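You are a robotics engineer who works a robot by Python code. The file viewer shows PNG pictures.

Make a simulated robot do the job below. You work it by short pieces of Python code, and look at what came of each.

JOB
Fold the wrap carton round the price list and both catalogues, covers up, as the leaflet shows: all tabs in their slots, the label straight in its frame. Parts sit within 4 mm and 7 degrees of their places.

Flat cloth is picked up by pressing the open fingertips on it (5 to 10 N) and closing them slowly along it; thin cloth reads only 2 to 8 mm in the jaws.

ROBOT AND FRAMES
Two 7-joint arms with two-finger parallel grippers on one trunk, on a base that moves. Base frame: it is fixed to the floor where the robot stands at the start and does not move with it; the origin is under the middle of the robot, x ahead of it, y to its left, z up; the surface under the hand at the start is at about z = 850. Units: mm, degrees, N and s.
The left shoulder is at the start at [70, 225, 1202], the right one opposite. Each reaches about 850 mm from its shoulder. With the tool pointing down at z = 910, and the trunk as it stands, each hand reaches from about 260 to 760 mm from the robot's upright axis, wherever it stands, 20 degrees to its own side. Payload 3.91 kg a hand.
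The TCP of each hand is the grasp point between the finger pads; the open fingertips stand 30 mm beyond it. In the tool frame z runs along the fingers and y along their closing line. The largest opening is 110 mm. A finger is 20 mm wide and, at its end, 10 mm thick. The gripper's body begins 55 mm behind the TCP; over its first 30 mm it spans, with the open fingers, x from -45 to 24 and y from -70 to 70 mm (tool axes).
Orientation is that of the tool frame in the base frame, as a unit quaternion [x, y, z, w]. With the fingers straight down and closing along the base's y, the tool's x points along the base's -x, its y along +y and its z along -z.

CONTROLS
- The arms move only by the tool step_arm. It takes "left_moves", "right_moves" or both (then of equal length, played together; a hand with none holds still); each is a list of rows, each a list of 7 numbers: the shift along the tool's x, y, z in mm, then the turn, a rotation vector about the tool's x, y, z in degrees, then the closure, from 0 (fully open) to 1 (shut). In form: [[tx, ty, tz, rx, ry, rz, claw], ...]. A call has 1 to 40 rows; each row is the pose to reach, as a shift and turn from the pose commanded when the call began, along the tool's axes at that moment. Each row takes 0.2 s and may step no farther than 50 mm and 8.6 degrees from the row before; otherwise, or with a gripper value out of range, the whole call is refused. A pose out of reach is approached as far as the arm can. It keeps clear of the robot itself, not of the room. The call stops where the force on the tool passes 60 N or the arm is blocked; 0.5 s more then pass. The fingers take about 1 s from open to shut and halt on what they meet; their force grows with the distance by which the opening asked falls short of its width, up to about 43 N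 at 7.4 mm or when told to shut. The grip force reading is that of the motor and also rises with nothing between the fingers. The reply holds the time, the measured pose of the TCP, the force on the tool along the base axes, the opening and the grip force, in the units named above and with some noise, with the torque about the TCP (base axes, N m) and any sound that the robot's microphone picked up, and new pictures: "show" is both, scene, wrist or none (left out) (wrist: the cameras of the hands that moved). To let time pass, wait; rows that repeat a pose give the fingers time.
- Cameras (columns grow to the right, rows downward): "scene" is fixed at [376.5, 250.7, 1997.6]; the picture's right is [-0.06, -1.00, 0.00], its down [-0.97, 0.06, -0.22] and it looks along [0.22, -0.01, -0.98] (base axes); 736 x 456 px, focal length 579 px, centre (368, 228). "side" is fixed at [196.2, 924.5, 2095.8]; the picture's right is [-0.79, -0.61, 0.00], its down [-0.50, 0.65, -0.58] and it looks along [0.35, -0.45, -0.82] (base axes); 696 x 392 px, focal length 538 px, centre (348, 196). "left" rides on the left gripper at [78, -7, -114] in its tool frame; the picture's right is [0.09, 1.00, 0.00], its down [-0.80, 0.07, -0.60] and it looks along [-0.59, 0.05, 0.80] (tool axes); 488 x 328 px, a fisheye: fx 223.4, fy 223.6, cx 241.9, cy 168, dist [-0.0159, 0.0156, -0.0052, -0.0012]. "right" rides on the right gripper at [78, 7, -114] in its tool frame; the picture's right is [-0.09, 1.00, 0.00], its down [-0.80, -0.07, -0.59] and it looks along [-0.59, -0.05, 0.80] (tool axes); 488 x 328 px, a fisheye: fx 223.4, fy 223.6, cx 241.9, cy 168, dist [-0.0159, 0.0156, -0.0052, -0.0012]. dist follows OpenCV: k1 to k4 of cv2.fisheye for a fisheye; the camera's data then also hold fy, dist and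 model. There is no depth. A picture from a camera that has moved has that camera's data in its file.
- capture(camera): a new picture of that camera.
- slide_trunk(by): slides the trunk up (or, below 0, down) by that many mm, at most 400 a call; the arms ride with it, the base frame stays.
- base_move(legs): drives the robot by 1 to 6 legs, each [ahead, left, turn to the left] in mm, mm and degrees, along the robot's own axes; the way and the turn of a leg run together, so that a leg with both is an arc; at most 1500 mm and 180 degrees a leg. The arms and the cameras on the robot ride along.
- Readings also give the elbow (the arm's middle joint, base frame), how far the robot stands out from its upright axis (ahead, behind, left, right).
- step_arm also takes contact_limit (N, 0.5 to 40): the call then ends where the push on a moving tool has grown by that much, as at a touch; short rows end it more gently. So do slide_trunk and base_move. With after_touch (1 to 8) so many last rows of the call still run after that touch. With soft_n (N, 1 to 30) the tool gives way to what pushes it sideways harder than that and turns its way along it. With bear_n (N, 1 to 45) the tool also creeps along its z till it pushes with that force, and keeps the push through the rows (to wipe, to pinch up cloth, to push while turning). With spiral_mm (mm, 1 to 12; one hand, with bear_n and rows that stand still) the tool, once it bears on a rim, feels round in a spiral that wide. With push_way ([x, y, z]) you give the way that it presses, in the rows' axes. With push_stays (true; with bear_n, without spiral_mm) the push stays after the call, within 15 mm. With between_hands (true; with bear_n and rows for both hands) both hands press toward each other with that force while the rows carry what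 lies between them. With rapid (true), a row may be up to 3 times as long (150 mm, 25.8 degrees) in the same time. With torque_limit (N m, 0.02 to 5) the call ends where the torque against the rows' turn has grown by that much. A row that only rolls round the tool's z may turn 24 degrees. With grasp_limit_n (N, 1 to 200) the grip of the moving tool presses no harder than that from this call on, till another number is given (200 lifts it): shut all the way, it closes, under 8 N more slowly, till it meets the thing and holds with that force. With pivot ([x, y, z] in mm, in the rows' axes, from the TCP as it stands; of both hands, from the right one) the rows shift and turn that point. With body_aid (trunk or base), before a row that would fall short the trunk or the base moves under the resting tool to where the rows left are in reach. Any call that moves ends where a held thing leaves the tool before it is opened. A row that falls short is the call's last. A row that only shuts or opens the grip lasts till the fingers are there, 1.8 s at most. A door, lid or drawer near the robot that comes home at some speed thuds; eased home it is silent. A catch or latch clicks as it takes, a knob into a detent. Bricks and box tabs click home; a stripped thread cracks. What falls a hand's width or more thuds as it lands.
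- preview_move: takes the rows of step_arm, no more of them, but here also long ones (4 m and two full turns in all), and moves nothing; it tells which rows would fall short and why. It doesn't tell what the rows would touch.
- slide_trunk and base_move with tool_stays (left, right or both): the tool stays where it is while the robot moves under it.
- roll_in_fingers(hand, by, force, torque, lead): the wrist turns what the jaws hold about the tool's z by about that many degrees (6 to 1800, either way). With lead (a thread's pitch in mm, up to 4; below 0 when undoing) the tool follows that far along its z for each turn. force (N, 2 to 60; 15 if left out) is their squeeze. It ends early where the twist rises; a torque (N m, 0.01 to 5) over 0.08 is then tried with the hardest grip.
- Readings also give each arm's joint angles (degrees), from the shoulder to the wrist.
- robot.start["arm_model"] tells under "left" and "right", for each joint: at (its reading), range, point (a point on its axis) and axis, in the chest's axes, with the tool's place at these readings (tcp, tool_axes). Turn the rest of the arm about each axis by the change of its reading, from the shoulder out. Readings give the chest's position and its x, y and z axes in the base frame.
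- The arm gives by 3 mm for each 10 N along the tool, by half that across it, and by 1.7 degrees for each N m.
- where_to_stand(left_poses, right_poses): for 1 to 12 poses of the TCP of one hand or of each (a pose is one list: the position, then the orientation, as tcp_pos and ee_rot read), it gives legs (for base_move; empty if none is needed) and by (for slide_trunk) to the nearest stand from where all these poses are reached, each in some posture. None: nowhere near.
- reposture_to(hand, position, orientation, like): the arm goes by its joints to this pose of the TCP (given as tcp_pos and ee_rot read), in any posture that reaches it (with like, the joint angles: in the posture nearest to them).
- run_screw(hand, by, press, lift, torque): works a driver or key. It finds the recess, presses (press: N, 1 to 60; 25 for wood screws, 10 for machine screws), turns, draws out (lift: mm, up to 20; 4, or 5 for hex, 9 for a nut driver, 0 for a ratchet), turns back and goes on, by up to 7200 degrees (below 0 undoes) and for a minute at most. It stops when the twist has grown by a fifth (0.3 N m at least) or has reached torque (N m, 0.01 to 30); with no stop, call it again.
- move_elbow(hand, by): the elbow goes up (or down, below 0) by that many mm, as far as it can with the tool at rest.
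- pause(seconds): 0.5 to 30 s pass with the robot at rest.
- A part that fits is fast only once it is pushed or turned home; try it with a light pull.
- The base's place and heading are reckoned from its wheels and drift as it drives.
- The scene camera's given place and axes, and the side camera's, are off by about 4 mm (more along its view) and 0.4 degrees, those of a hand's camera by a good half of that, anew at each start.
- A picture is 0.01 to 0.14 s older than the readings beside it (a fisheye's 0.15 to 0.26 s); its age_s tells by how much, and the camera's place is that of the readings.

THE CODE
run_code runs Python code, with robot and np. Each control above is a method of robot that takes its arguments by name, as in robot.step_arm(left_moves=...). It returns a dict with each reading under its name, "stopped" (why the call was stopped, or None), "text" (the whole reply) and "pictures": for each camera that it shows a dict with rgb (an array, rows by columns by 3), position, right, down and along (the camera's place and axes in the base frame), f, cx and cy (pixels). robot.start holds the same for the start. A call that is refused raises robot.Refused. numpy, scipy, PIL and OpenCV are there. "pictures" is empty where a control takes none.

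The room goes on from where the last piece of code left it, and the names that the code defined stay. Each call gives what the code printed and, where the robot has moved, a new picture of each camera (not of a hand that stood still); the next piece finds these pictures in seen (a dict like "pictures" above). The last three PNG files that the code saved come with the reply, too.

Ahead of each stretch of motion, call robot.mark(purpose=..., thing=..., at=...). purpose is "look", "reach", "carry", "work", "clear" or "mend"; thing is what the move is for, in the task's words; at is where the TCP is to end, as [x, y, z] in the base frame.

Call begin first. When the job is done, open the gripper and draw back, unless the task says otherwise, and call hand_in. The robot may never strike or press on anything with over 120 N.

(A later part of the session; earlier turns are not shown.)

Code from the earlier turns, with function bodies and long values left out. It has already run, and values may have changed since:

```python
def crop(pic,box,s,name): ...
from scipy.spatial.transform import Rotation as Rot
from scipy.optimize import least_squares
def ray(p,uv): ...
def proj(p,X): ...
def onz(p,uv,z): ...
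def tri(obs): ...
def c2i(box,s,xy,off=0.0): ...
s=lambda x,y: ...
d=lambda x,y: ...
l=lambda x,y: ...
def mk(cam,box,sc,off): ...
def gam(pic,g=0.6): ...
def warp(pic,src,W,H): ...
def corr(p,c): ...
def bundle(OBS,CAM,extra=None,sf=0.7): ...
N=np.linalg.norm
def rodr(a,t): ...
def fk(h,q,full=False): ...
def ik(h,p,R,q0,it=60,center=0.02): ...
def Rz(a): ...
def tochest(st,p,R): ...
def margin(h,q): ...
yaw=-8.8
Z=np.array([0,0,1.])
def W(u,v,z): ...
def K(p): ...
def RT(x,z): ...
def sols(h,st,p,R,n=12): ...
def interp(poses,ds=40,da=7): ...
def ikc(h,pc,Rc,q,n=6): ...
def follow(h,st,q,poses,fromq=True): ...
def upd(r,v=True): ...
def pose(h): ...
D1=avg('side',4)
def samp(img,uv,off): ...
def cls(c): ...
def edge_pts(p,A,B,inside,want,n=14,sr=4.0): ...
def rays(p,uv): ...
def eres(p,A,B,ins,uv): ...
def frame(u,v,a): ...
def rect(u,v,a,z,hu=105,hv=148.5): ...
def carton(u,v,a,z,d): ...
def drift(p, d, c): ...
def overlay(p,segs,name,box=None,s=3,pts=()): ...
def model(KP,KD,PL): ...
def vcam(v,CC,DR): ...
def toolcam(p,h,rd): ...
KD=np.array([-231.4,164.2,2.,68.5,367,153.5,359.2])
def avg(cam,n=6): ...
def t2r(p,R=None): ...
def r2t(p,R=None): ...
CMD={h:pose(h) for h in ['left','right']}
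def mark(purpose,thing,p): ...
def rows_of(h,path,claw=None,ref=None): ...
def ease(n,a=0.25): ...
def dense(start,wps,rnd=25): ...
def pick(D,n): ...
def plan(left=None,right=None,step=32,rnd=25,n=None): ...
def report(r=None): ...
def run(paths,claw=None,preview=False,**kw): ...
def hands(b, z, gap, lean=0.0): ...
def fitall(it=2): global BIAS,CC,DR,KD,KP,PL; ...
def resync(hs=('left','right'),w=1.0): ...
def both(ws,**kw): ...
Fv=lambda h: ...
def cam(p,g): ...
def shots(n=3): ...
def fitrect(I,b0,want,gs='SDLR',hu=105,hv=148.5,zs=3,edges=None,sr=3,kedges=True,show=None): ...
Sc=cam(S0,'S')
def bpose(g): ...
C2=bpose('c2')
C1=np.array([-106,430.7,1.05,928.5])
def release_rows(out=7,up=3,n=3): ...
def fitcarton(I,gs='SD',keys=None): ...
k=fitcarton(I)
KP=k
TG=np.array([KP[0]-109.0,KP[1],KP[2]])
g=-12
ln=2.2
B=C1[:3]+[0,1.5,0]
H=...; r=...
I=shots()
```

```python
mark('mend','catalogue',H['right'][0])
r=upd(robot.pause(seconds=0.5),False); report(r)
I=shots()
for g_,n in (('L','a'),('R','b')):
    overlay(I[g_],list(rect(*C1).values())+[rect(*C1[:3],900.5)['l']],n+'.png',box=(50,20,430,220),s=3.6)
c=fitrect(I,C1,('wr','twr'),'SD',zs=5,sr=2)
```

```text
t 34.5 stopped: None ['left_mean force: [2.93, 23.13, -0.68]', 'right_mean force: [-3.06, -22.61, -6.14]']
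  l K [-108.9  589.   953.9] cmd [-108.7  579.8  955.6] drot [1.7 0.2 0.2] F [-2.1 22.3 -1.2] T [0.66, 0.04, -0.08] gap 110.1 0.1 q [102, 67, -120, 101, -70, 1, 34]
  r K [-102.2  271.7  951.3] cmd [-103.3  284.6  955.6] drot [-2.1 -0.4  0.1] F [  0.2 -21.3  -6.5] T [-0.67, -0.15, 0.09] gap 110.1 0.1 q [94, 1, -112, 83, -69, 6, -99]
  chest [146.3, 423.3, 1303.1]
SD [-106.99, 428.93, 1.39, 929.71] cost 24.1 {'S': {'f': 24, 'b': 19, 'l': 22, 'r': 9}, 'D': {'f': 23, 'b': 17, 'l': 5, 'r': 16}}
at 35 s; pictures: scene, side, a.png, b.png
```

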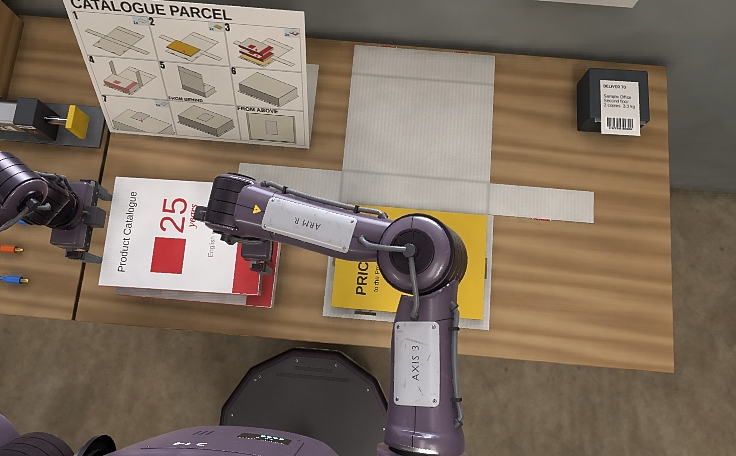

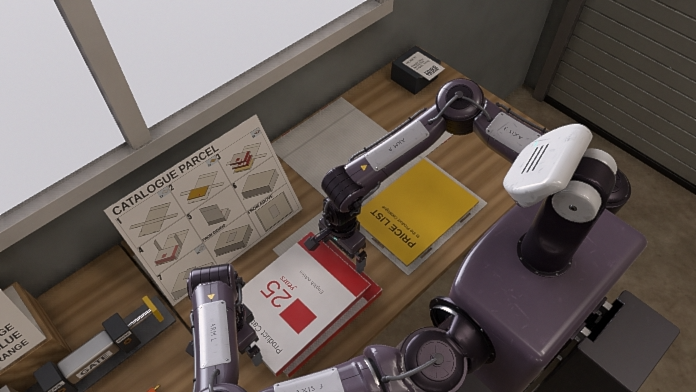

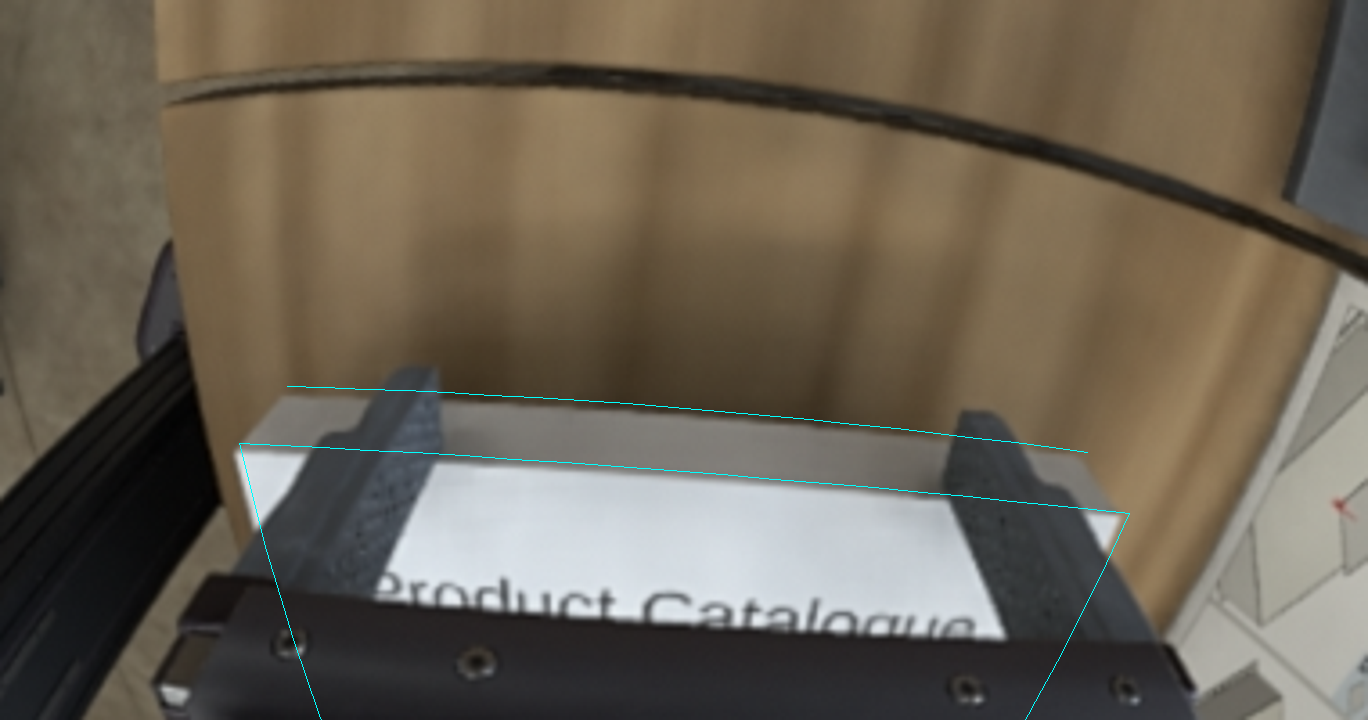

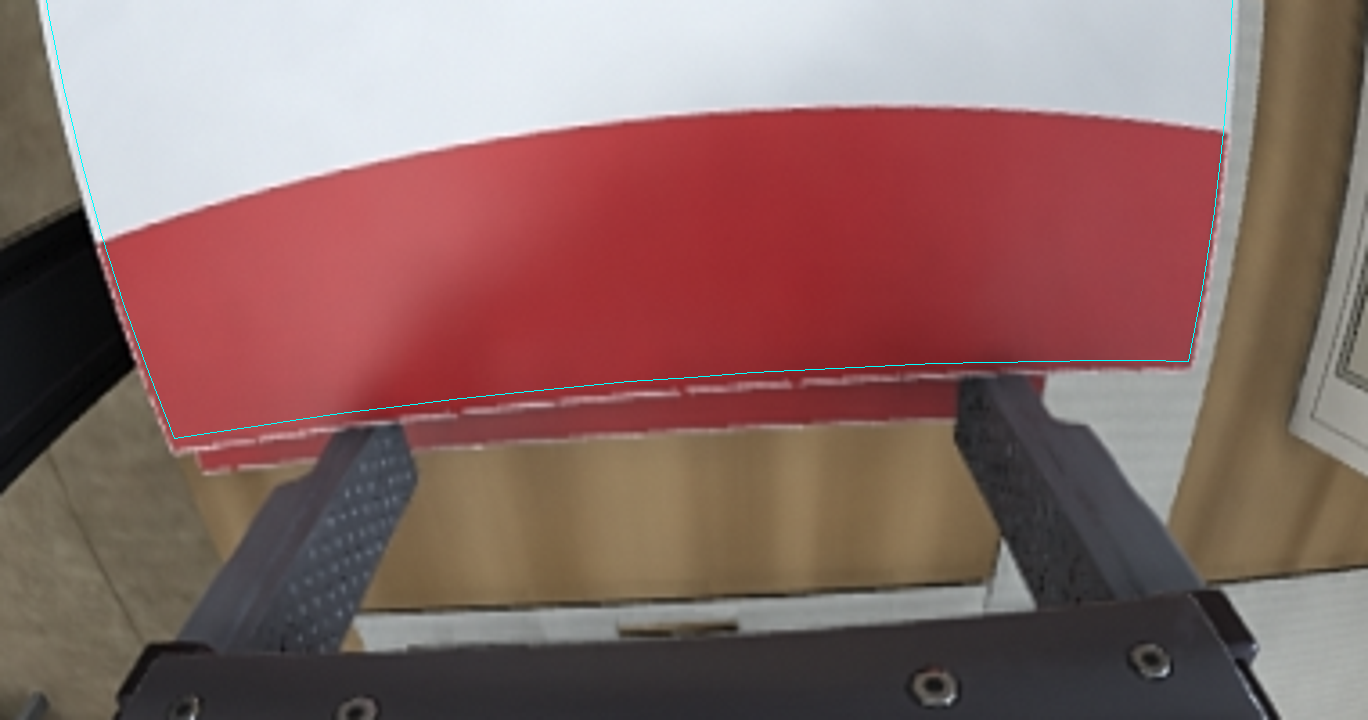

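```python
def pads(b,z,gap,tilt=15.):
    # outer finger's pad tip at the book's end, at height z
    F=frame(*b[:3]); A=Rz(yaw+b[2]); u,v=A[:,0],A[:,1]; out={}; t=np.radians(tilt)
    for h,s_ in(('left',1),('right',-1)):
        R=RT(u,-Z*np.cos(t)-s_*v*np.sin(t)); out[h]=(F(0,s_*(148.5+gap),z)-R@np.array([0,-s_*55,30.]),R)
    return out
C1=np.array([-107,429.2,1.35,928.5])
w0=[hands(C1[:3]+[0,1,0],922,-6,1.5),hands(C1[:3],922,1,1),hands(C1[:3],928,7,1),hands(C1[:3],946,9,1)]
ws=[pads(C1,946,12,14),pads(C1,917,4,14)]
save=dict(CMD)
for h in CMD: CMD[h]=t2r(*w0[-1][h])
p2=both(ws,n=17,rnd=20); p3=both(ws+[pads(C1,945,-15,17),pads([TG[0],60,0],945,-15,17),pads(TG,876,-15,17)],n=36)
CMD.update(save)
pth={h:[x[h] for x in w0]+p2[h] for h in p2}
rr=np.array(rows_of('left',pth['left'])); print(np.round([np.degrees(N(Rot.from_matrix(a[1].T@b[1]).as_rotvec())) for a,b in zip(pth['left'][:-1],pth['left'][1:])],1))
pv=run({h:[x[h] for x in w0]+p3[h] for h in p3},preview=True)
if 'every row is in reach' in pv['text']:
    mark('mend','catalogue',ws[-1]['right'][0]); r=run(pth)
    I=shots(); c=fitrect(I,C1,('wr','twr'),'SD',zs=.5,sr=2)
```

```text
[0.5 0.  0.  1.7 3.4 5.1 6.7 7.1 7.1 7.1 7.1 7.1 7.1 7.1 7.1 7.1 6.6 3.6 0.  0. ]
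every row is in reach
t 39.2 stopped: None ["left joints allow a turn about the tool's z of: [120.0, -230.0]", "right joints allow a turn about the tool's z of: [200.0, -190.0]"]
  l K [-108.5  535.8  959.9] cmd [-109.5  535.6  959.4] drot [0.1 0.2 0.2] F [0.2 0.1 0.2] T [-0.0, -0.04, 0.0] gap 110.1 0.0 q [105, 68, -125, 104, -60, 12, -53]
  r K [-102.4  322.3  958.5] cmd [-104.5  322.8  959.4] drot [-0.3 -0.1  0.5] F [ 1.   0.1 -0.1] T [-0.01, -0.01, 0.0] gap 110.1 0.0 q [84, 6, -97, 83, -68, -2, -16]
  chest [145.2, 422.8, 1300.0]
SD [-106.95, 428.97, 1.37, 928.55] cost 23.6 {'S': {'f': 24, 'b': 17, 'l': 14, 'r': 11}, 'D': {'f': 24, 'b': 18, 'l': 13, 'r': 12}}
at 39 s; pictures: scene, right, left, side
```

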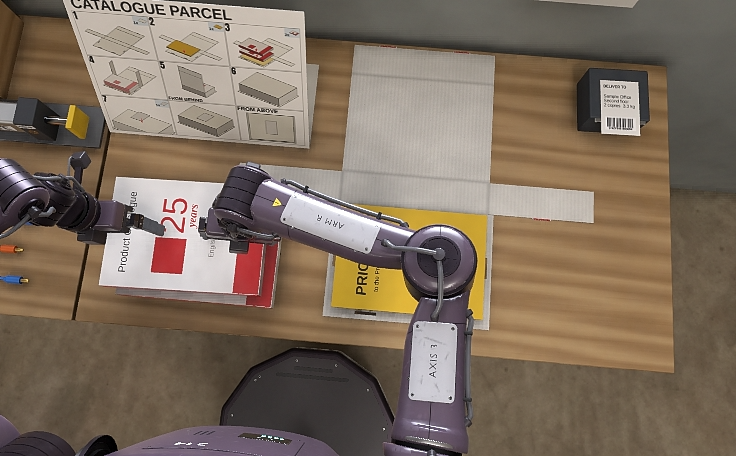

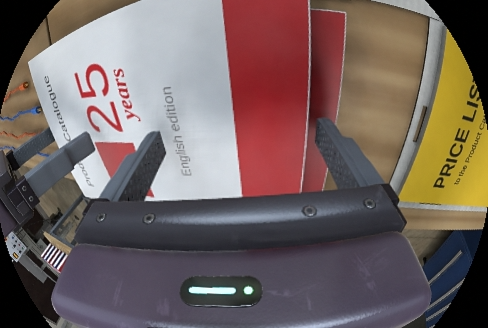

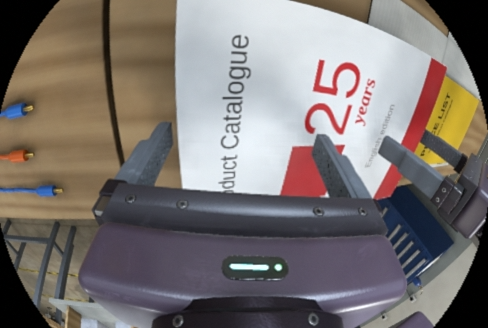

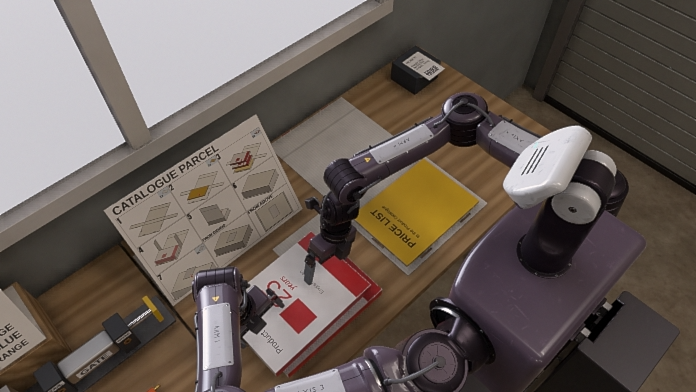

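```python
resync(w=.8)
g=-17; tl=17; B=C1[:3]+[0,2,0]
H=pads(B,917,g,tl); mark('reach','catalogue',H['right'][0])
r=run(both([H],n=4,rnd=0))
if 22<Fv('left')[1]<45:
    H=pads(B,929,g,tl); mark('carry','catalogue',H['right'][0])
    r=run(both([H],n=3,rnd=0))
    I=shots(); c=fitrect(I,C1+[0,0,0,8],('wr','twr'),'SD',zs=5,sr=3)
    for g_,n in (('L','a'),('R','b')):
        overlay(I[g_],list(rect(*c).values()),n+'.png',box=(0,0,488,240),s=3)
```

```text
t 40.3 stopped: None ["left joints allow a turn about the tool's z of: [120.0, -230.0]", "right joints allow a turn about the tool's z of: [200.0, -190.0]"]
  l K [-109.   531.4  959.7] cmd [-109.1  518.9  961.8] drot [2.6 0.1 0.5] F [ 1.3 31.9 -1.3] T [1.28, 0.03, -0.28] gap 110.2 0.1 q [105, 68, -124, 104, -60, 12, -52]
  r K [-103.9  328.8  958. ] cmd [-104.9  343.5  961.8] drot [-3.6 -0.1 -0.4] F [ -0.1 -30.4   0.2] T [-1.23, -0.01, 0.15] gap 110.2 0.7 q [83, 5, -97, 82, -68, -2, -15]
  chest [145.7, 423.1, 1299.9]
t 41.4 stopped: None ["left joints allow a turn about the tool's z of: [120.0, -230.0]", "right joints allow a turn about the tool's z of: [190.0, -190.0]"]
  l K [-110.   531.7  970.3] cmd [-109.1  518.9  973.8] drot [2.6 0.3 0.5] F [ 0.3 30.9 -7.1] T [1.07, 0.01, -0.1] gap 110.2 0.5 q [106, 69, -123, 105, -62, 12, -52]
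  r K [-103.8  328.3  966.5] cmd [-104.9  343.5  973.8] drot [-3.2  0.2 -0.2] F [ -0.4 -30.2  -7.1] T [-1.04, -0.02, 0.25] gap 110.2 0.9 q [84, 5, -96, 83, -69, -2, -15]
  chest [146.4, 422.7, 1298.3]
SD [-108.72, 428.4, 1.87, 937.0] cost 21.4 {'S': {'f': 24, 'b': 18, 'l': 14, 'r': 9}, 'D': {'f': 24, 'b': 18, 'l': 11, 'r': 2}}
at 41 s; pictures: scene, right, left, side, a.png, b.png
```

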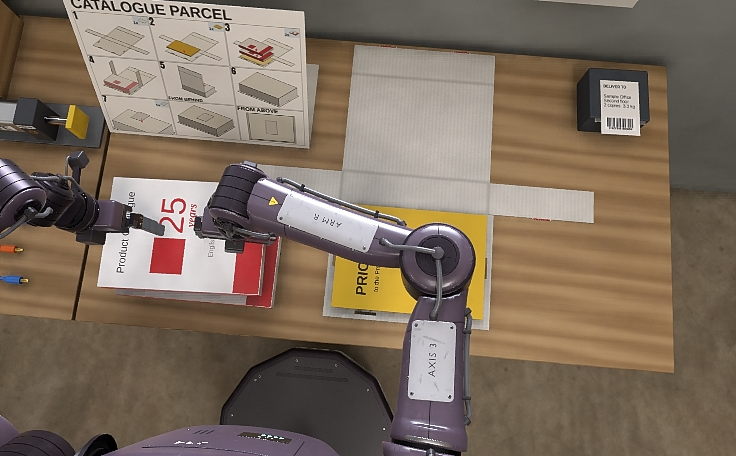

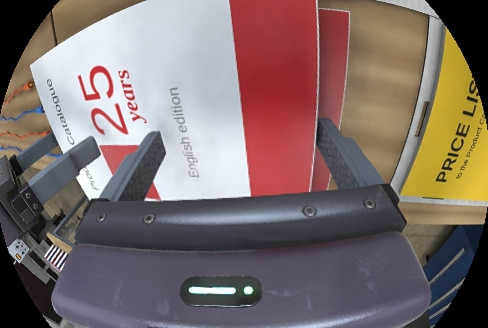

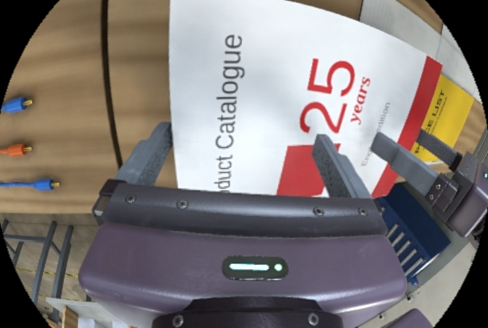

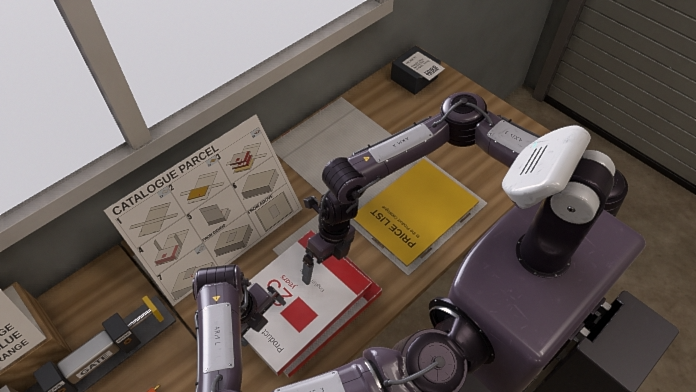

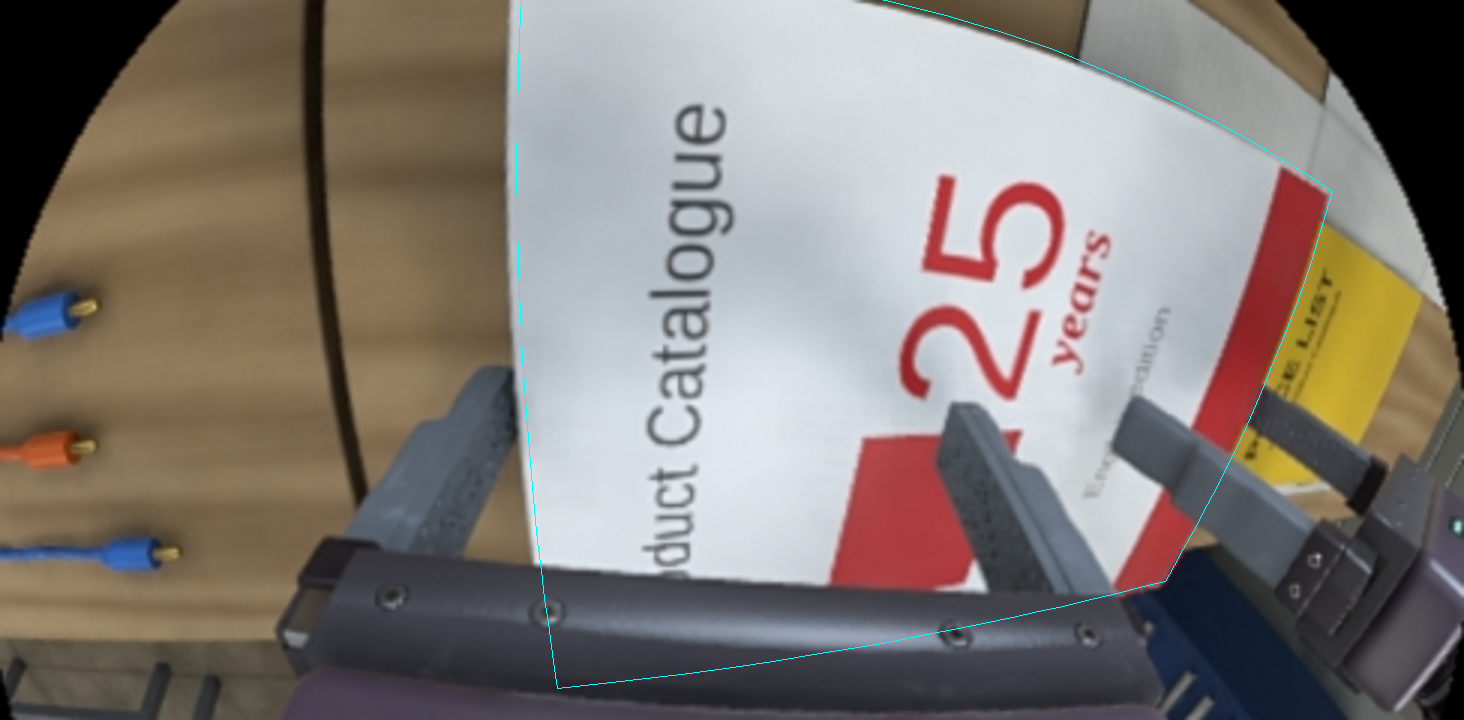

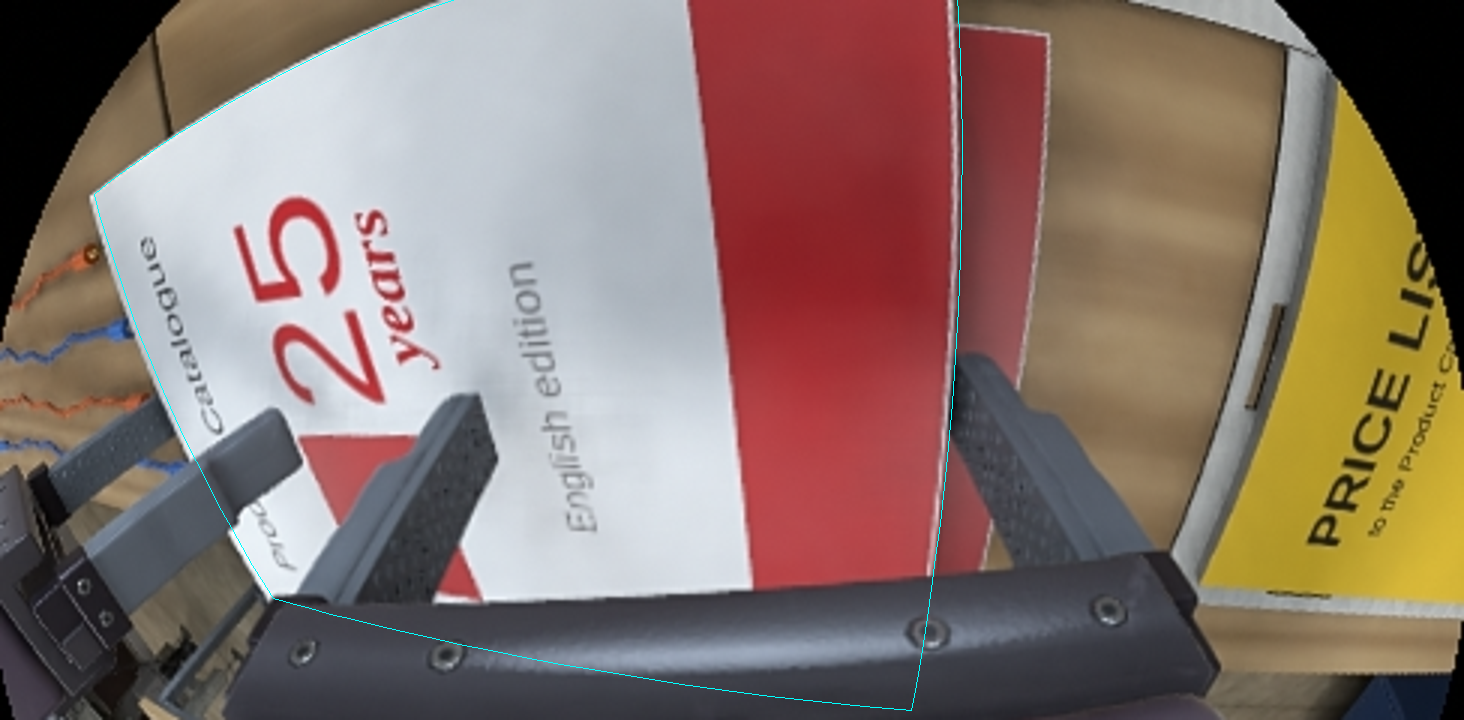

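```python
g=-18
B=TG+[0,6,-0.2]
ws=[pads([C1[0],C1[1]-35,C1[2]],944,g,tl),pads([TG[0],70,B[2]],942,g,tl),pads([TG[0],14,B[2]],915,g,tl),pads(B,891,g,tl)]
pth=both(ws,step=20,rnd=40); print(len(pth['left']))
mark('carry','catalogue',ws[-1]['right'][0])
r=run(pth)
I=shots(); print(TG); c=fitrect(I,[*TG,898],('wr','twry'),'SD',zs=3,sr=3,show='SD')
```

```text
23
t 46.4 stopped: None ["left joints allow a turn about the tool's z of: [190.0, -200.0]", "right joints allow a turn about the tool's z of: [230.0, -110.0]"]
  l K [-105.9  107.6  930. ] cmd [-108.4   92.4  935.8] drot [ 3.4 -0.  -0. ] F [-0.4 30.9 -7. ] T [1.0, 0.0, -0.3] gap 110.2 0.9 q [88, 1, -109, 81, -57, 3, -9]
  r K [-112.2  -98.1  931.3] cmd [-108.7  -80.9  935.8] drot [-2.7  0.5 -0.9] F [  0.5 -30.8  -6.3] T [-1.02, 0.02, 0.03] gap 110.2 0.5 q [81, 70, -100, 100, -66, 6, -59]
  chest [146.2, 416.1, 1301.5]
[-108.6   -0.3    0.1]
SD [-109.52, 4.07, -1.01, 897.25] cost 28.0 {'S': {'f': 24, 'b': 24, 'l': 9, 'r': 10}, 'D': {'f': 23, 'b': 8, 'l': 10, 'r': 14}}
at 46 s; pictures: scene, right, left, side, a.png, b.png
```

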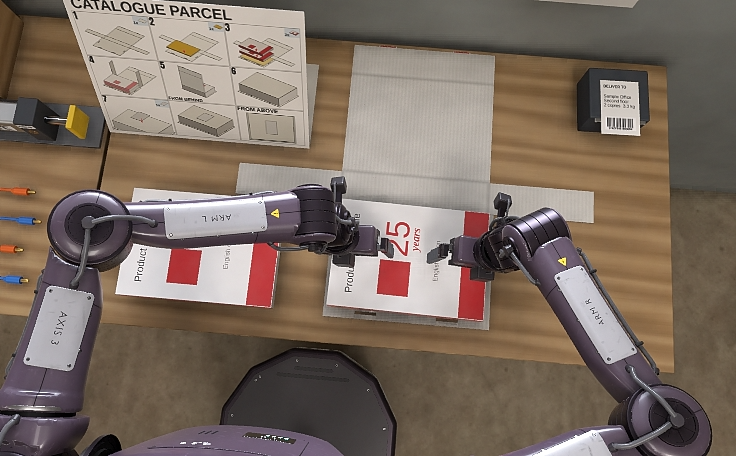

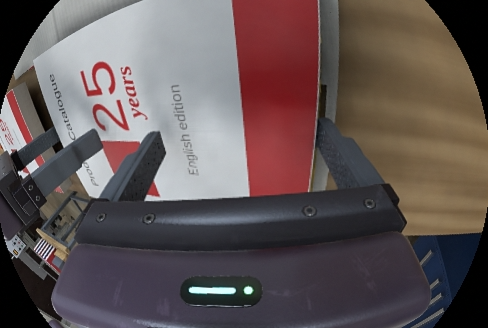

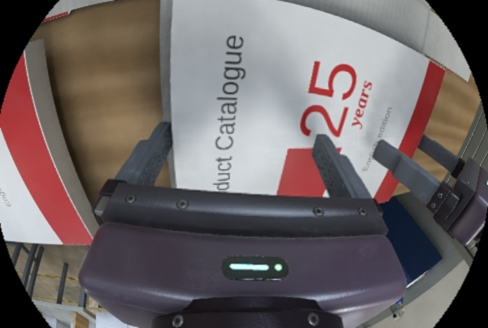

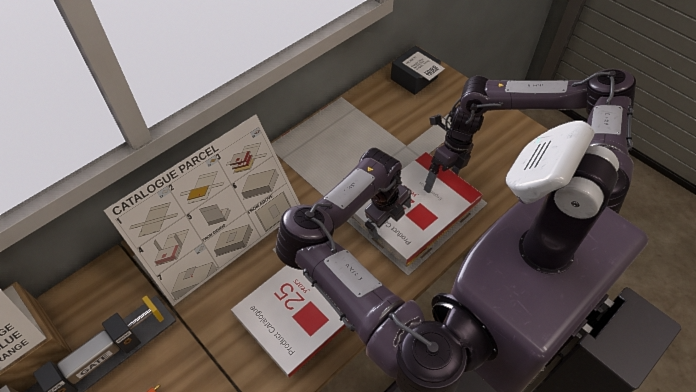

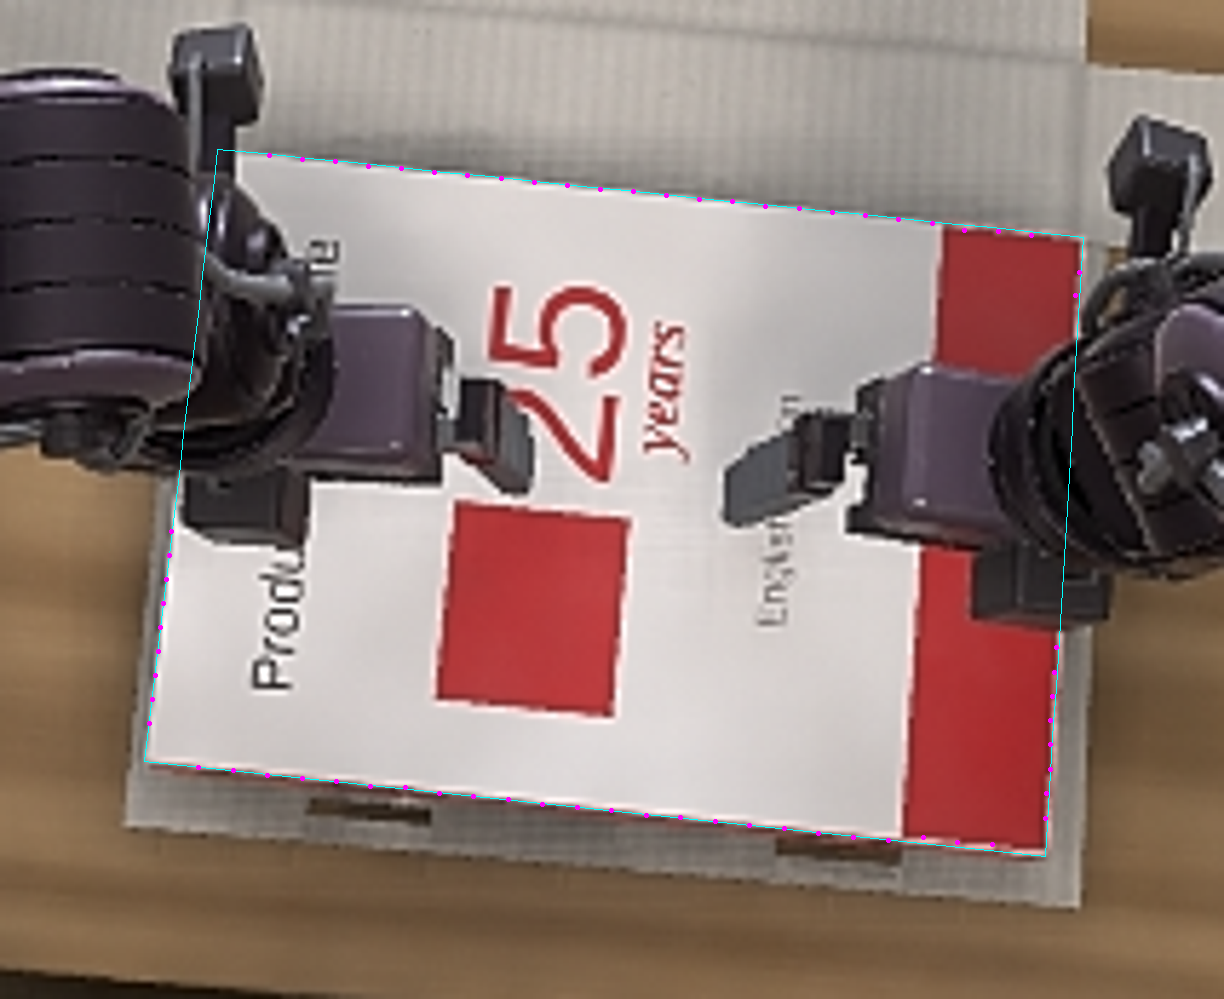

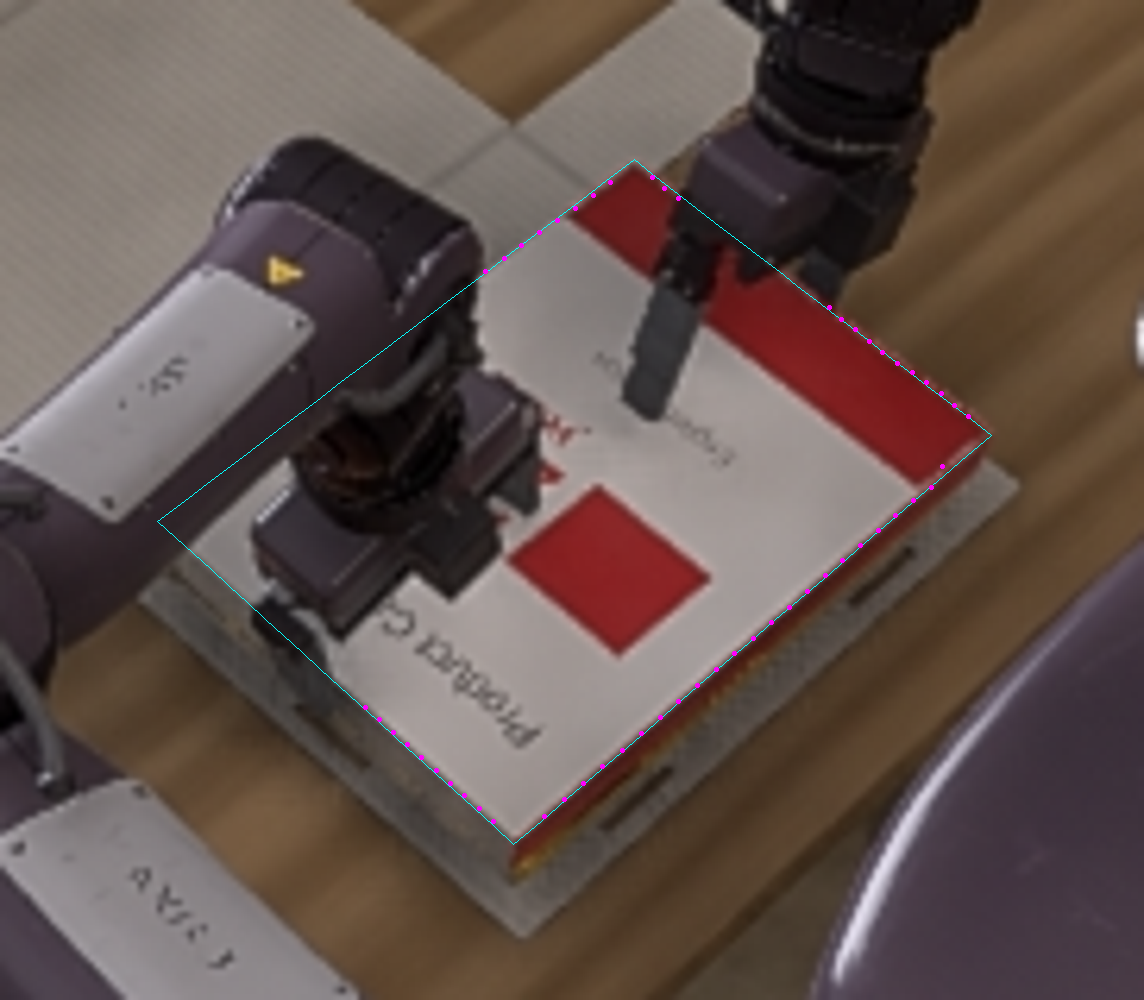

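```python
B=B+(TG-c[:3])
H=pads(B,884.5,g,tl); mark('carry','catalogue',H['right'][0])
r=run(both([pads(B,888,g,tl),H],n=3,rnd=0))
I=shots(); c=fitrect(I,[*TG,891],('wr','twry'),'SD',zs=2,sr=2); c_=fitrect(I,[*TG,891],('wr','twryk'),'LR',zs=2,sr=3,show='LR')
```

```text
t 47.2 stopped: None ["left joints allow a turn about the tool's z of: [170.0, -200.0]", "right joints allow a turn about the tool's z of: [240.0, -110.0]"]
  l K [-107.2  102.7  922.6] cmd [-109.2   88.1  929.3] drot [ 3.3 -0.1 -0.2] F [-1.3 30.9 -7.2] T [1.03, 0.01, -0.24] gap 110.2 0.9 q [87, 0, -110, 80, -56, 2, -9]
  r K [-110.  -101.9  924.1] cmd [-106.1  -85.2  929.3] drot [-2.7  0.4 -0.9] F [  1.3 -31.2  -6.5] T [-1.05, -0.03, -0.03] gap 110.2 0.4 q [81, 69, -100, 98, -65, 7, -62]
  chest [146.3, 416.0, 1301.5]
SD [-108.16, -0.97, 0.02, 890.23] cost 26.4 {'S': {'f': 23, 'b': 24, 'l': 9, 'r': 10}, 'D': {'f': 23, 'b': 6, 'l': 11, 'r': 14}}
LR [-109.27, -0.45, -0.1, 892.4] cost 25.3 {'L': {'f': 7, 'b': 17, 'l': 19, 'r': 19}, 'R': {'f': 3, 'b': 14, 'l': 20, 'r': 12}}
at 47 s; pictures: scene, right, left, side, a.png, b.png
```

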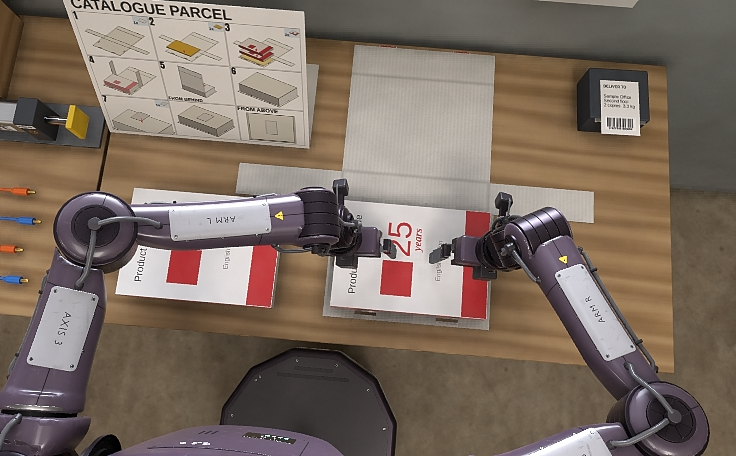

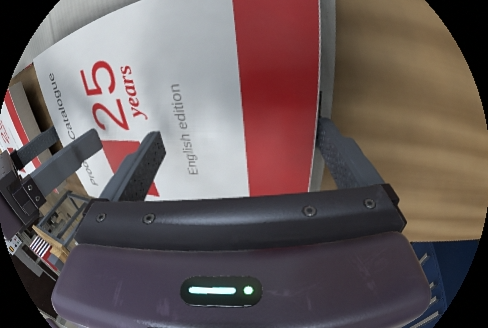

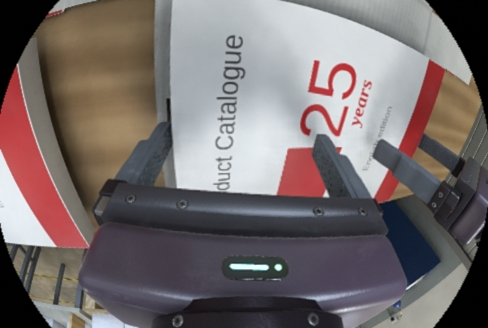

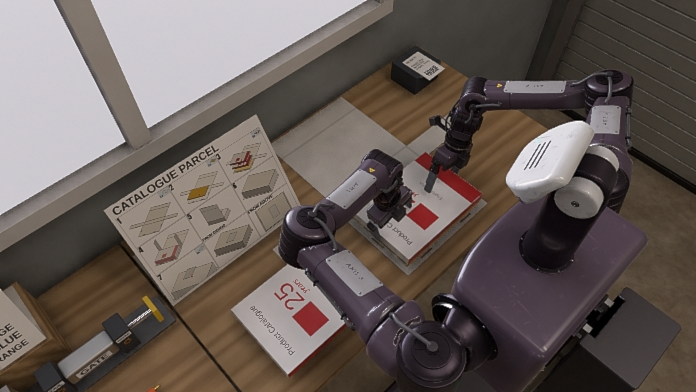

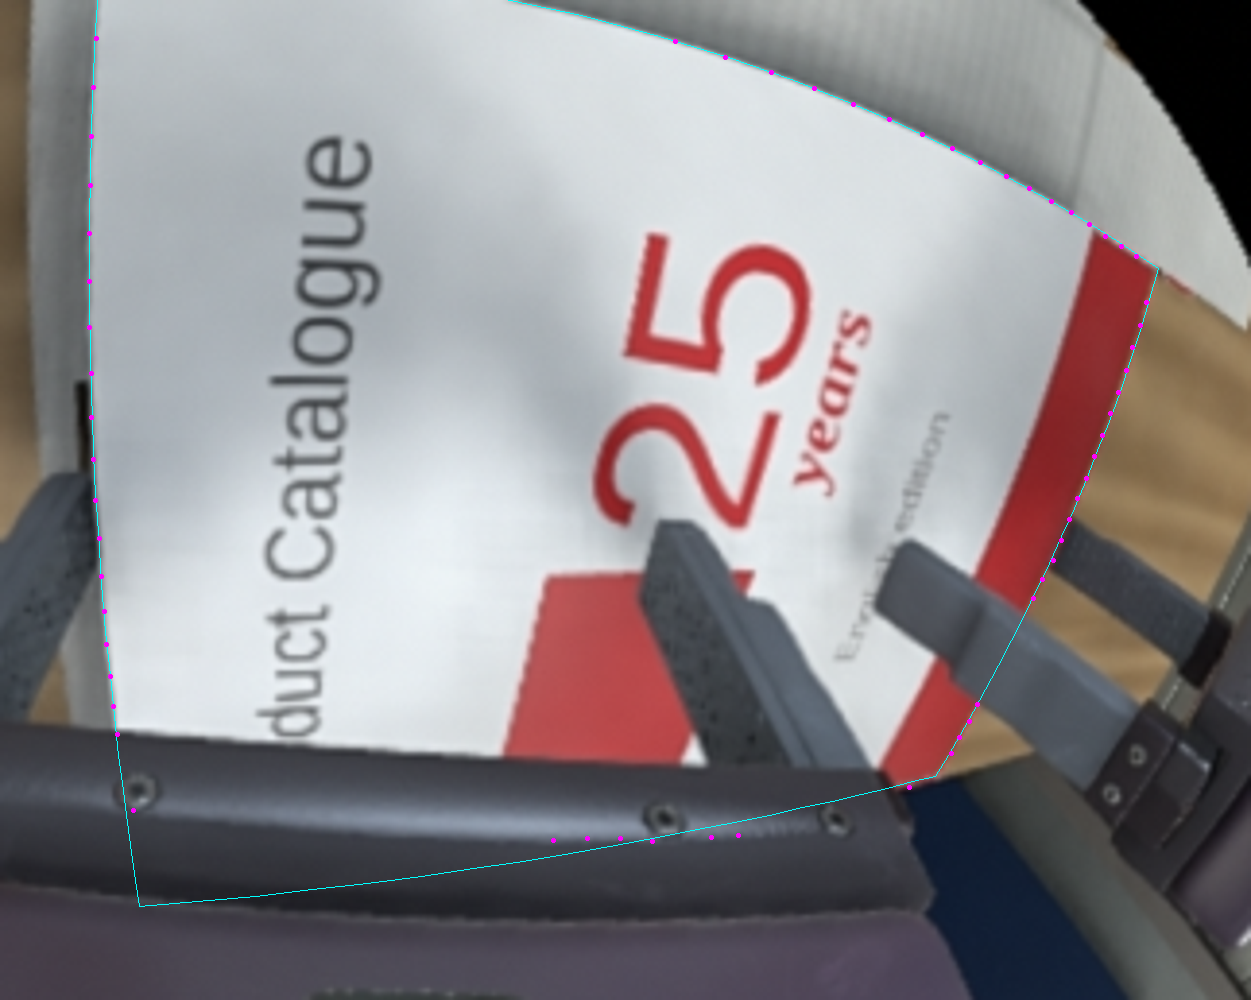

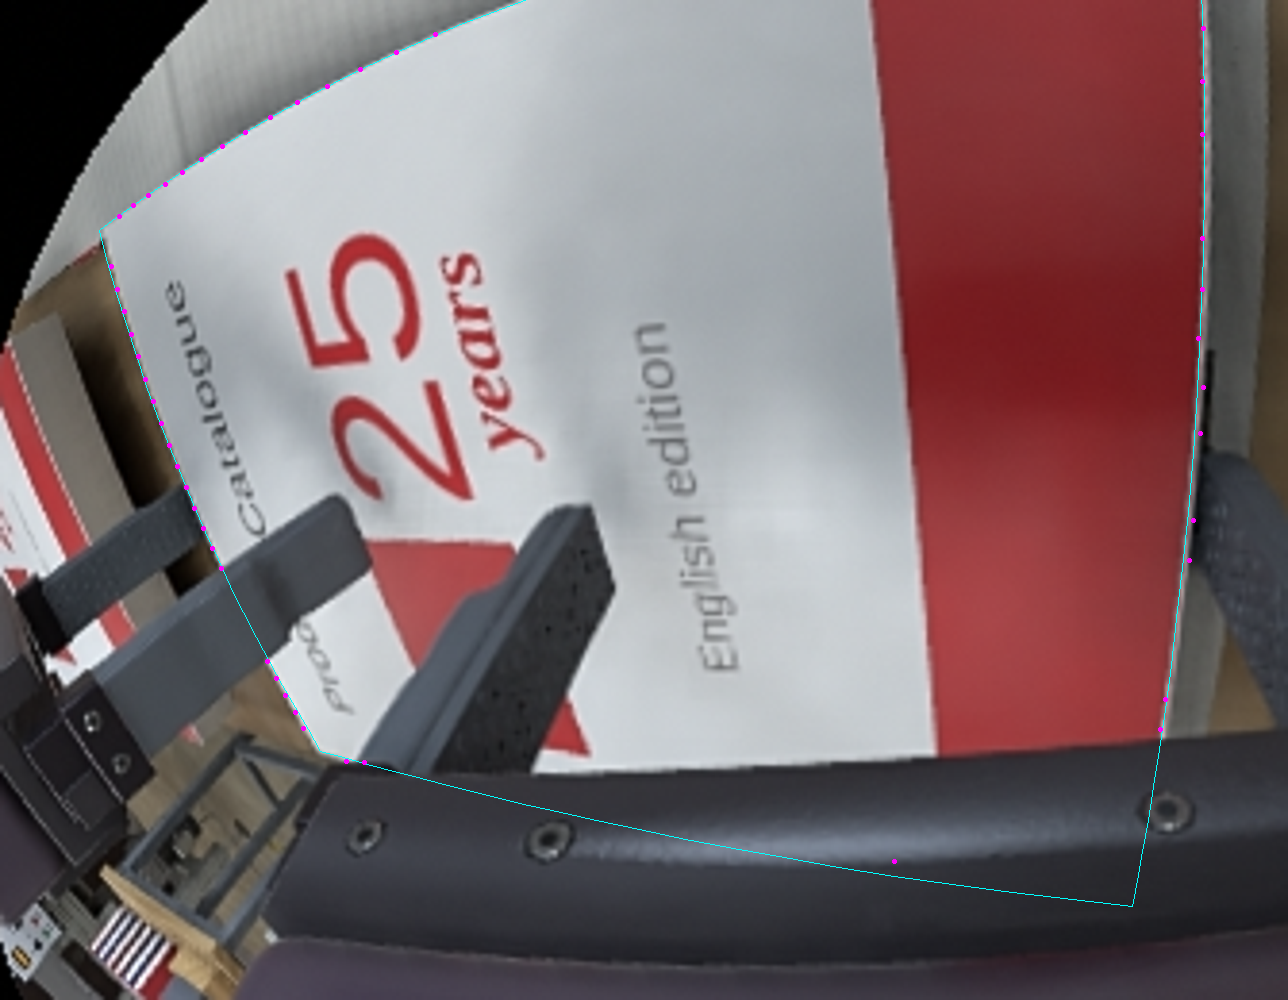

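```python
B=B+[-0.2,0.4,0]; BOFF=B-TG; print(BOFF)
H=pads(B,878.5,g,tl); mark('carry','catalogue',H['right'][0])
r=run(both([H],n=2,rnd=0))
if Fv('left')[2]+Fv('right')[2]>-9:
    I=shots(); c2=fitrect(I,C2,('wr','tw'),'SD',zs=1,sr=2)
    B2=np.array([B[0],TG[1],TG[2]+0.3])
    ws=[pads(B+(B2-B)*f,878.5-3*f,g*(1-f),tl-3*f) for f in (.33,.67,1)]+[pads(B2,877,7,14)]
    mark('clear','catalogue',ws[-1]['right'][0]); r=run({h:[x[h] for x in ws] for h in CMD})
    I=shots(); c=fitrect(I,[*TG,887.5],('wr','twry'),'SD',zs=.5,sr=2); k=fitcarton(I)
```

```text
[0.7 2.1 0.9]
t 48.1 stopped: None ["left joints allow a turn about the tool's z of: [190.0, -210.0]", "right joints allow a turn about the tool's z of: [240.0, -110.0]"]
  l K [-107.7  101.5  918.6] cmd [-109.4   88.5  923.3] drot [ 3.3 -0.5 -0.4] F [ 1.4 32.3 -3.9] T [1.19, 0.01, -0.3] gap 110.2 0.5 q [88, -1, -111, 79, -55, 3, -8]
  r K [-107.9 -102.3  917.9] cmd [-106.3  -84.8  923.3] drot [-2.8  0.3 -1.1] F [  0.1 -32.3  -3.9] T [-1.15, -0.01, -0.06] gap 110.2 0.5 q [80, 69, -101, 98, -64, 6, -62]
  chest [144.7, 416.8, 1302.0]
SD [-122.04, 405.8, -0.04, 900.26] cost 20.8 {'S': {'f': 24, 'b': 22, 'l': 10, 'r': 12}, 'D': {'f': 0, 'b': 15, 'l': 24, 'r': 4}}
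t 50.0 stopped: None ["left joints allow a turn about the tool's z of: [190.0, -200.0]", "right joints allow a turn about the tool's z of: [240.0, -110.0]"]
  l K [-108.3  108.6  920.7] cmd [-108.6  109.1  919.4] drot [-0.  -0.  -0.1] F [ 0.1 -0.1 -0.7] T [-0.03, -0.02, -0.03] gap 110.1 0.1 q [88, 1, -111, 81, -55, 3, -9]
  r K [-109.5 -110.1  917.5] cmd [-107.1 -109.6  919.4] drot [ 0.6  0.1 -0.2] F [-0.5 -0.1 -0.3] T [0.01, 0.0, -0.01] gap 110.1 0.0 q [80, 69, -100, 96, -64, 7, -64]
  chest [144.2, 418.1, 1301.1]
SD [-109.12, -0.78, 0.13, 886.77] cost 26.3 {'S': {'f': 21, 'b': 24, 'l': 9, 'r': 12}, 'D': {'f': 21, 'b': 7, 'l': 12, 'r': 14}}
carton [0.45, -0.22, 0.09, 851.1] 245 24.4
at 50 s; pictures: scene, right, left, side
```

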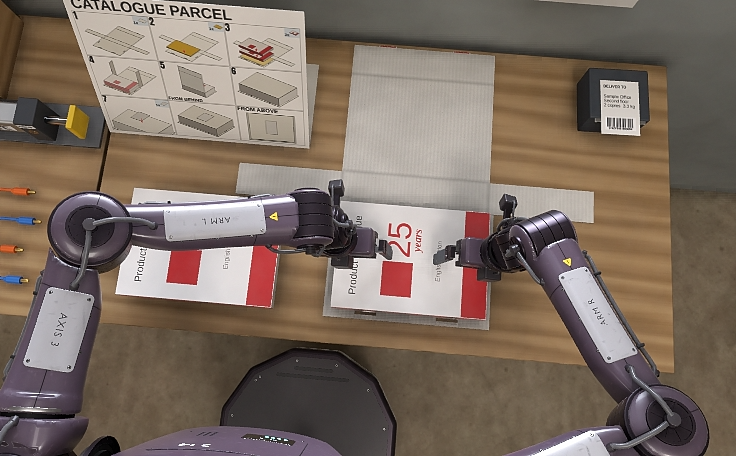

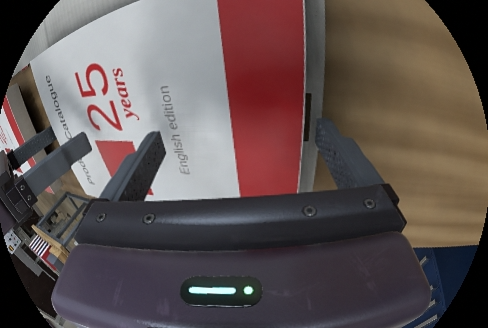

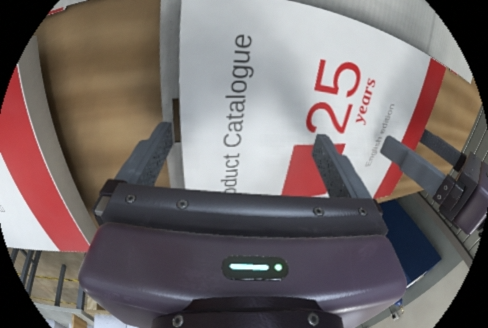

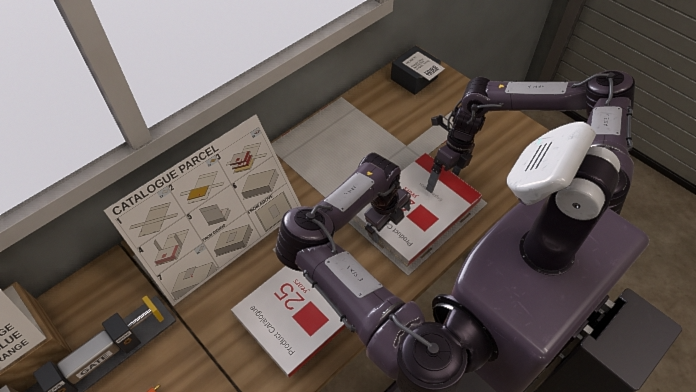

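```python
C2=np.array([-122.0,405.7,0.05,900.3])
ws=[pads([TG[0],2,0],905,11,14),pads([TG[0],45,0],930,11,14),pads([C2[0],C2[1]-5,C2[2]],930,10,14),pads(C2,906,8,14),pads(C2,889,4,14)]
pth=both(ws,step=32,rnd=24); print(len(pth['left']))
mark('reach','catalogue',ws[-1]['right'][0]); r=run(pth)
if N(Fv('left'))<3 and N(Fv('right'))<3:
    resync(w=.6)
    g=-17.5; B=C2[:3]+[0,2,0]
    H=pads(B,889,g,tl); mark('reach','catalogue',H['right'][0])
    r=run(both([H],n=4,rnd=0))
    if 25<Fv('left')[1]<45:
        H=pads(B,904,g,tl); mark('carry','catalogue',H['right'][0])
        r=run(both([H],n=3,rnd=0))
```

```text
16
t 54.3 stopped: None ["left joints allow a turn about the tool's z of: [120.0, -230.0]", "right joints allow a turn about the tool's z of: [190.0, -190.0]"]
  l K [-121.7  512.4  930.3] cmd [-122.1  512.1  931.4] drot [-0.1 -0.2 -0.1] F [ 0.4 -0.8 -0.7] T [-0.0, 0.03, 0.02] gap 110.1 0.1 q [99, 66, -123, 106, -56, 8, -52]
  r K [-124.5  299.4  932.2] cmd [-121.9  299.3  931.4] drot [ 0.1 -0.1 -0.1] F [-0.4 -0.5  0.4] T [0.0, -0.01, 0.0] gap 110.1 0.1 q [79, 11, -98, 89, -66, -7, -15]
  chest [145.1, 421.9, 1301.3]
t 55.5 stopped: None ["left joints allow a turn about the tool's z of: [120.0, -220.0]", "right joints allow a turn about the tool's z of: [200.0, -190.0]"]
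  l K [-122.5  508.2  931. ] cmd [-122.1  494.9  933.8] drot [2.9 0.  0.5] F [ 1.7 32.3 -3.8] T [1.21, 0.06, -0.13] gap 110.2 0.6 q [99, 66, -122, 106, -56, 7, -51]
  r K [-122.1  304.4  930.5] cmd [-121.9  320.5  933.8] drot [-3.7  0.5 -0.5] F [ -3.5 -31.6   3.3] T [-1.48, 0.16, 0.07] gap 110.2 0.1 q [79, 9, -98, 86, -67, -7, -15]
  chest [144.4, 422.6, 1301.9]
t 56.6 stopped: None ["left joints allow a turn about the tool's z of: [120.0, -220.0]", "right joints allow a turn about the tool's z of: [200.0, -190.0]"]
  l K [-123.4  509.9  944.9] cmd [-122.1  494.9  948.8] drot [2.9 0.2 0.6] F [ 1.  32.5 -6.2] T [1.11, -0.01, -0.02] gap 110.2 0.6 q [102, 66, -124, 108, -58, 8, -49]
  r K [-120.7  304.4  941.4] cmd [-121.9  320.5  948.8] drot [-3.3  0.4 -0.1] F [ -0.7 -32.3  -7.3] T [-1.04, 0.02, 0.25] gap 110.2 0.4 q [80, 10, -97, 88, -68, -6, -14]
  chest [146.6, 423.5, 1300.0]
at 57 s; pictures: scene, right, left, side
```

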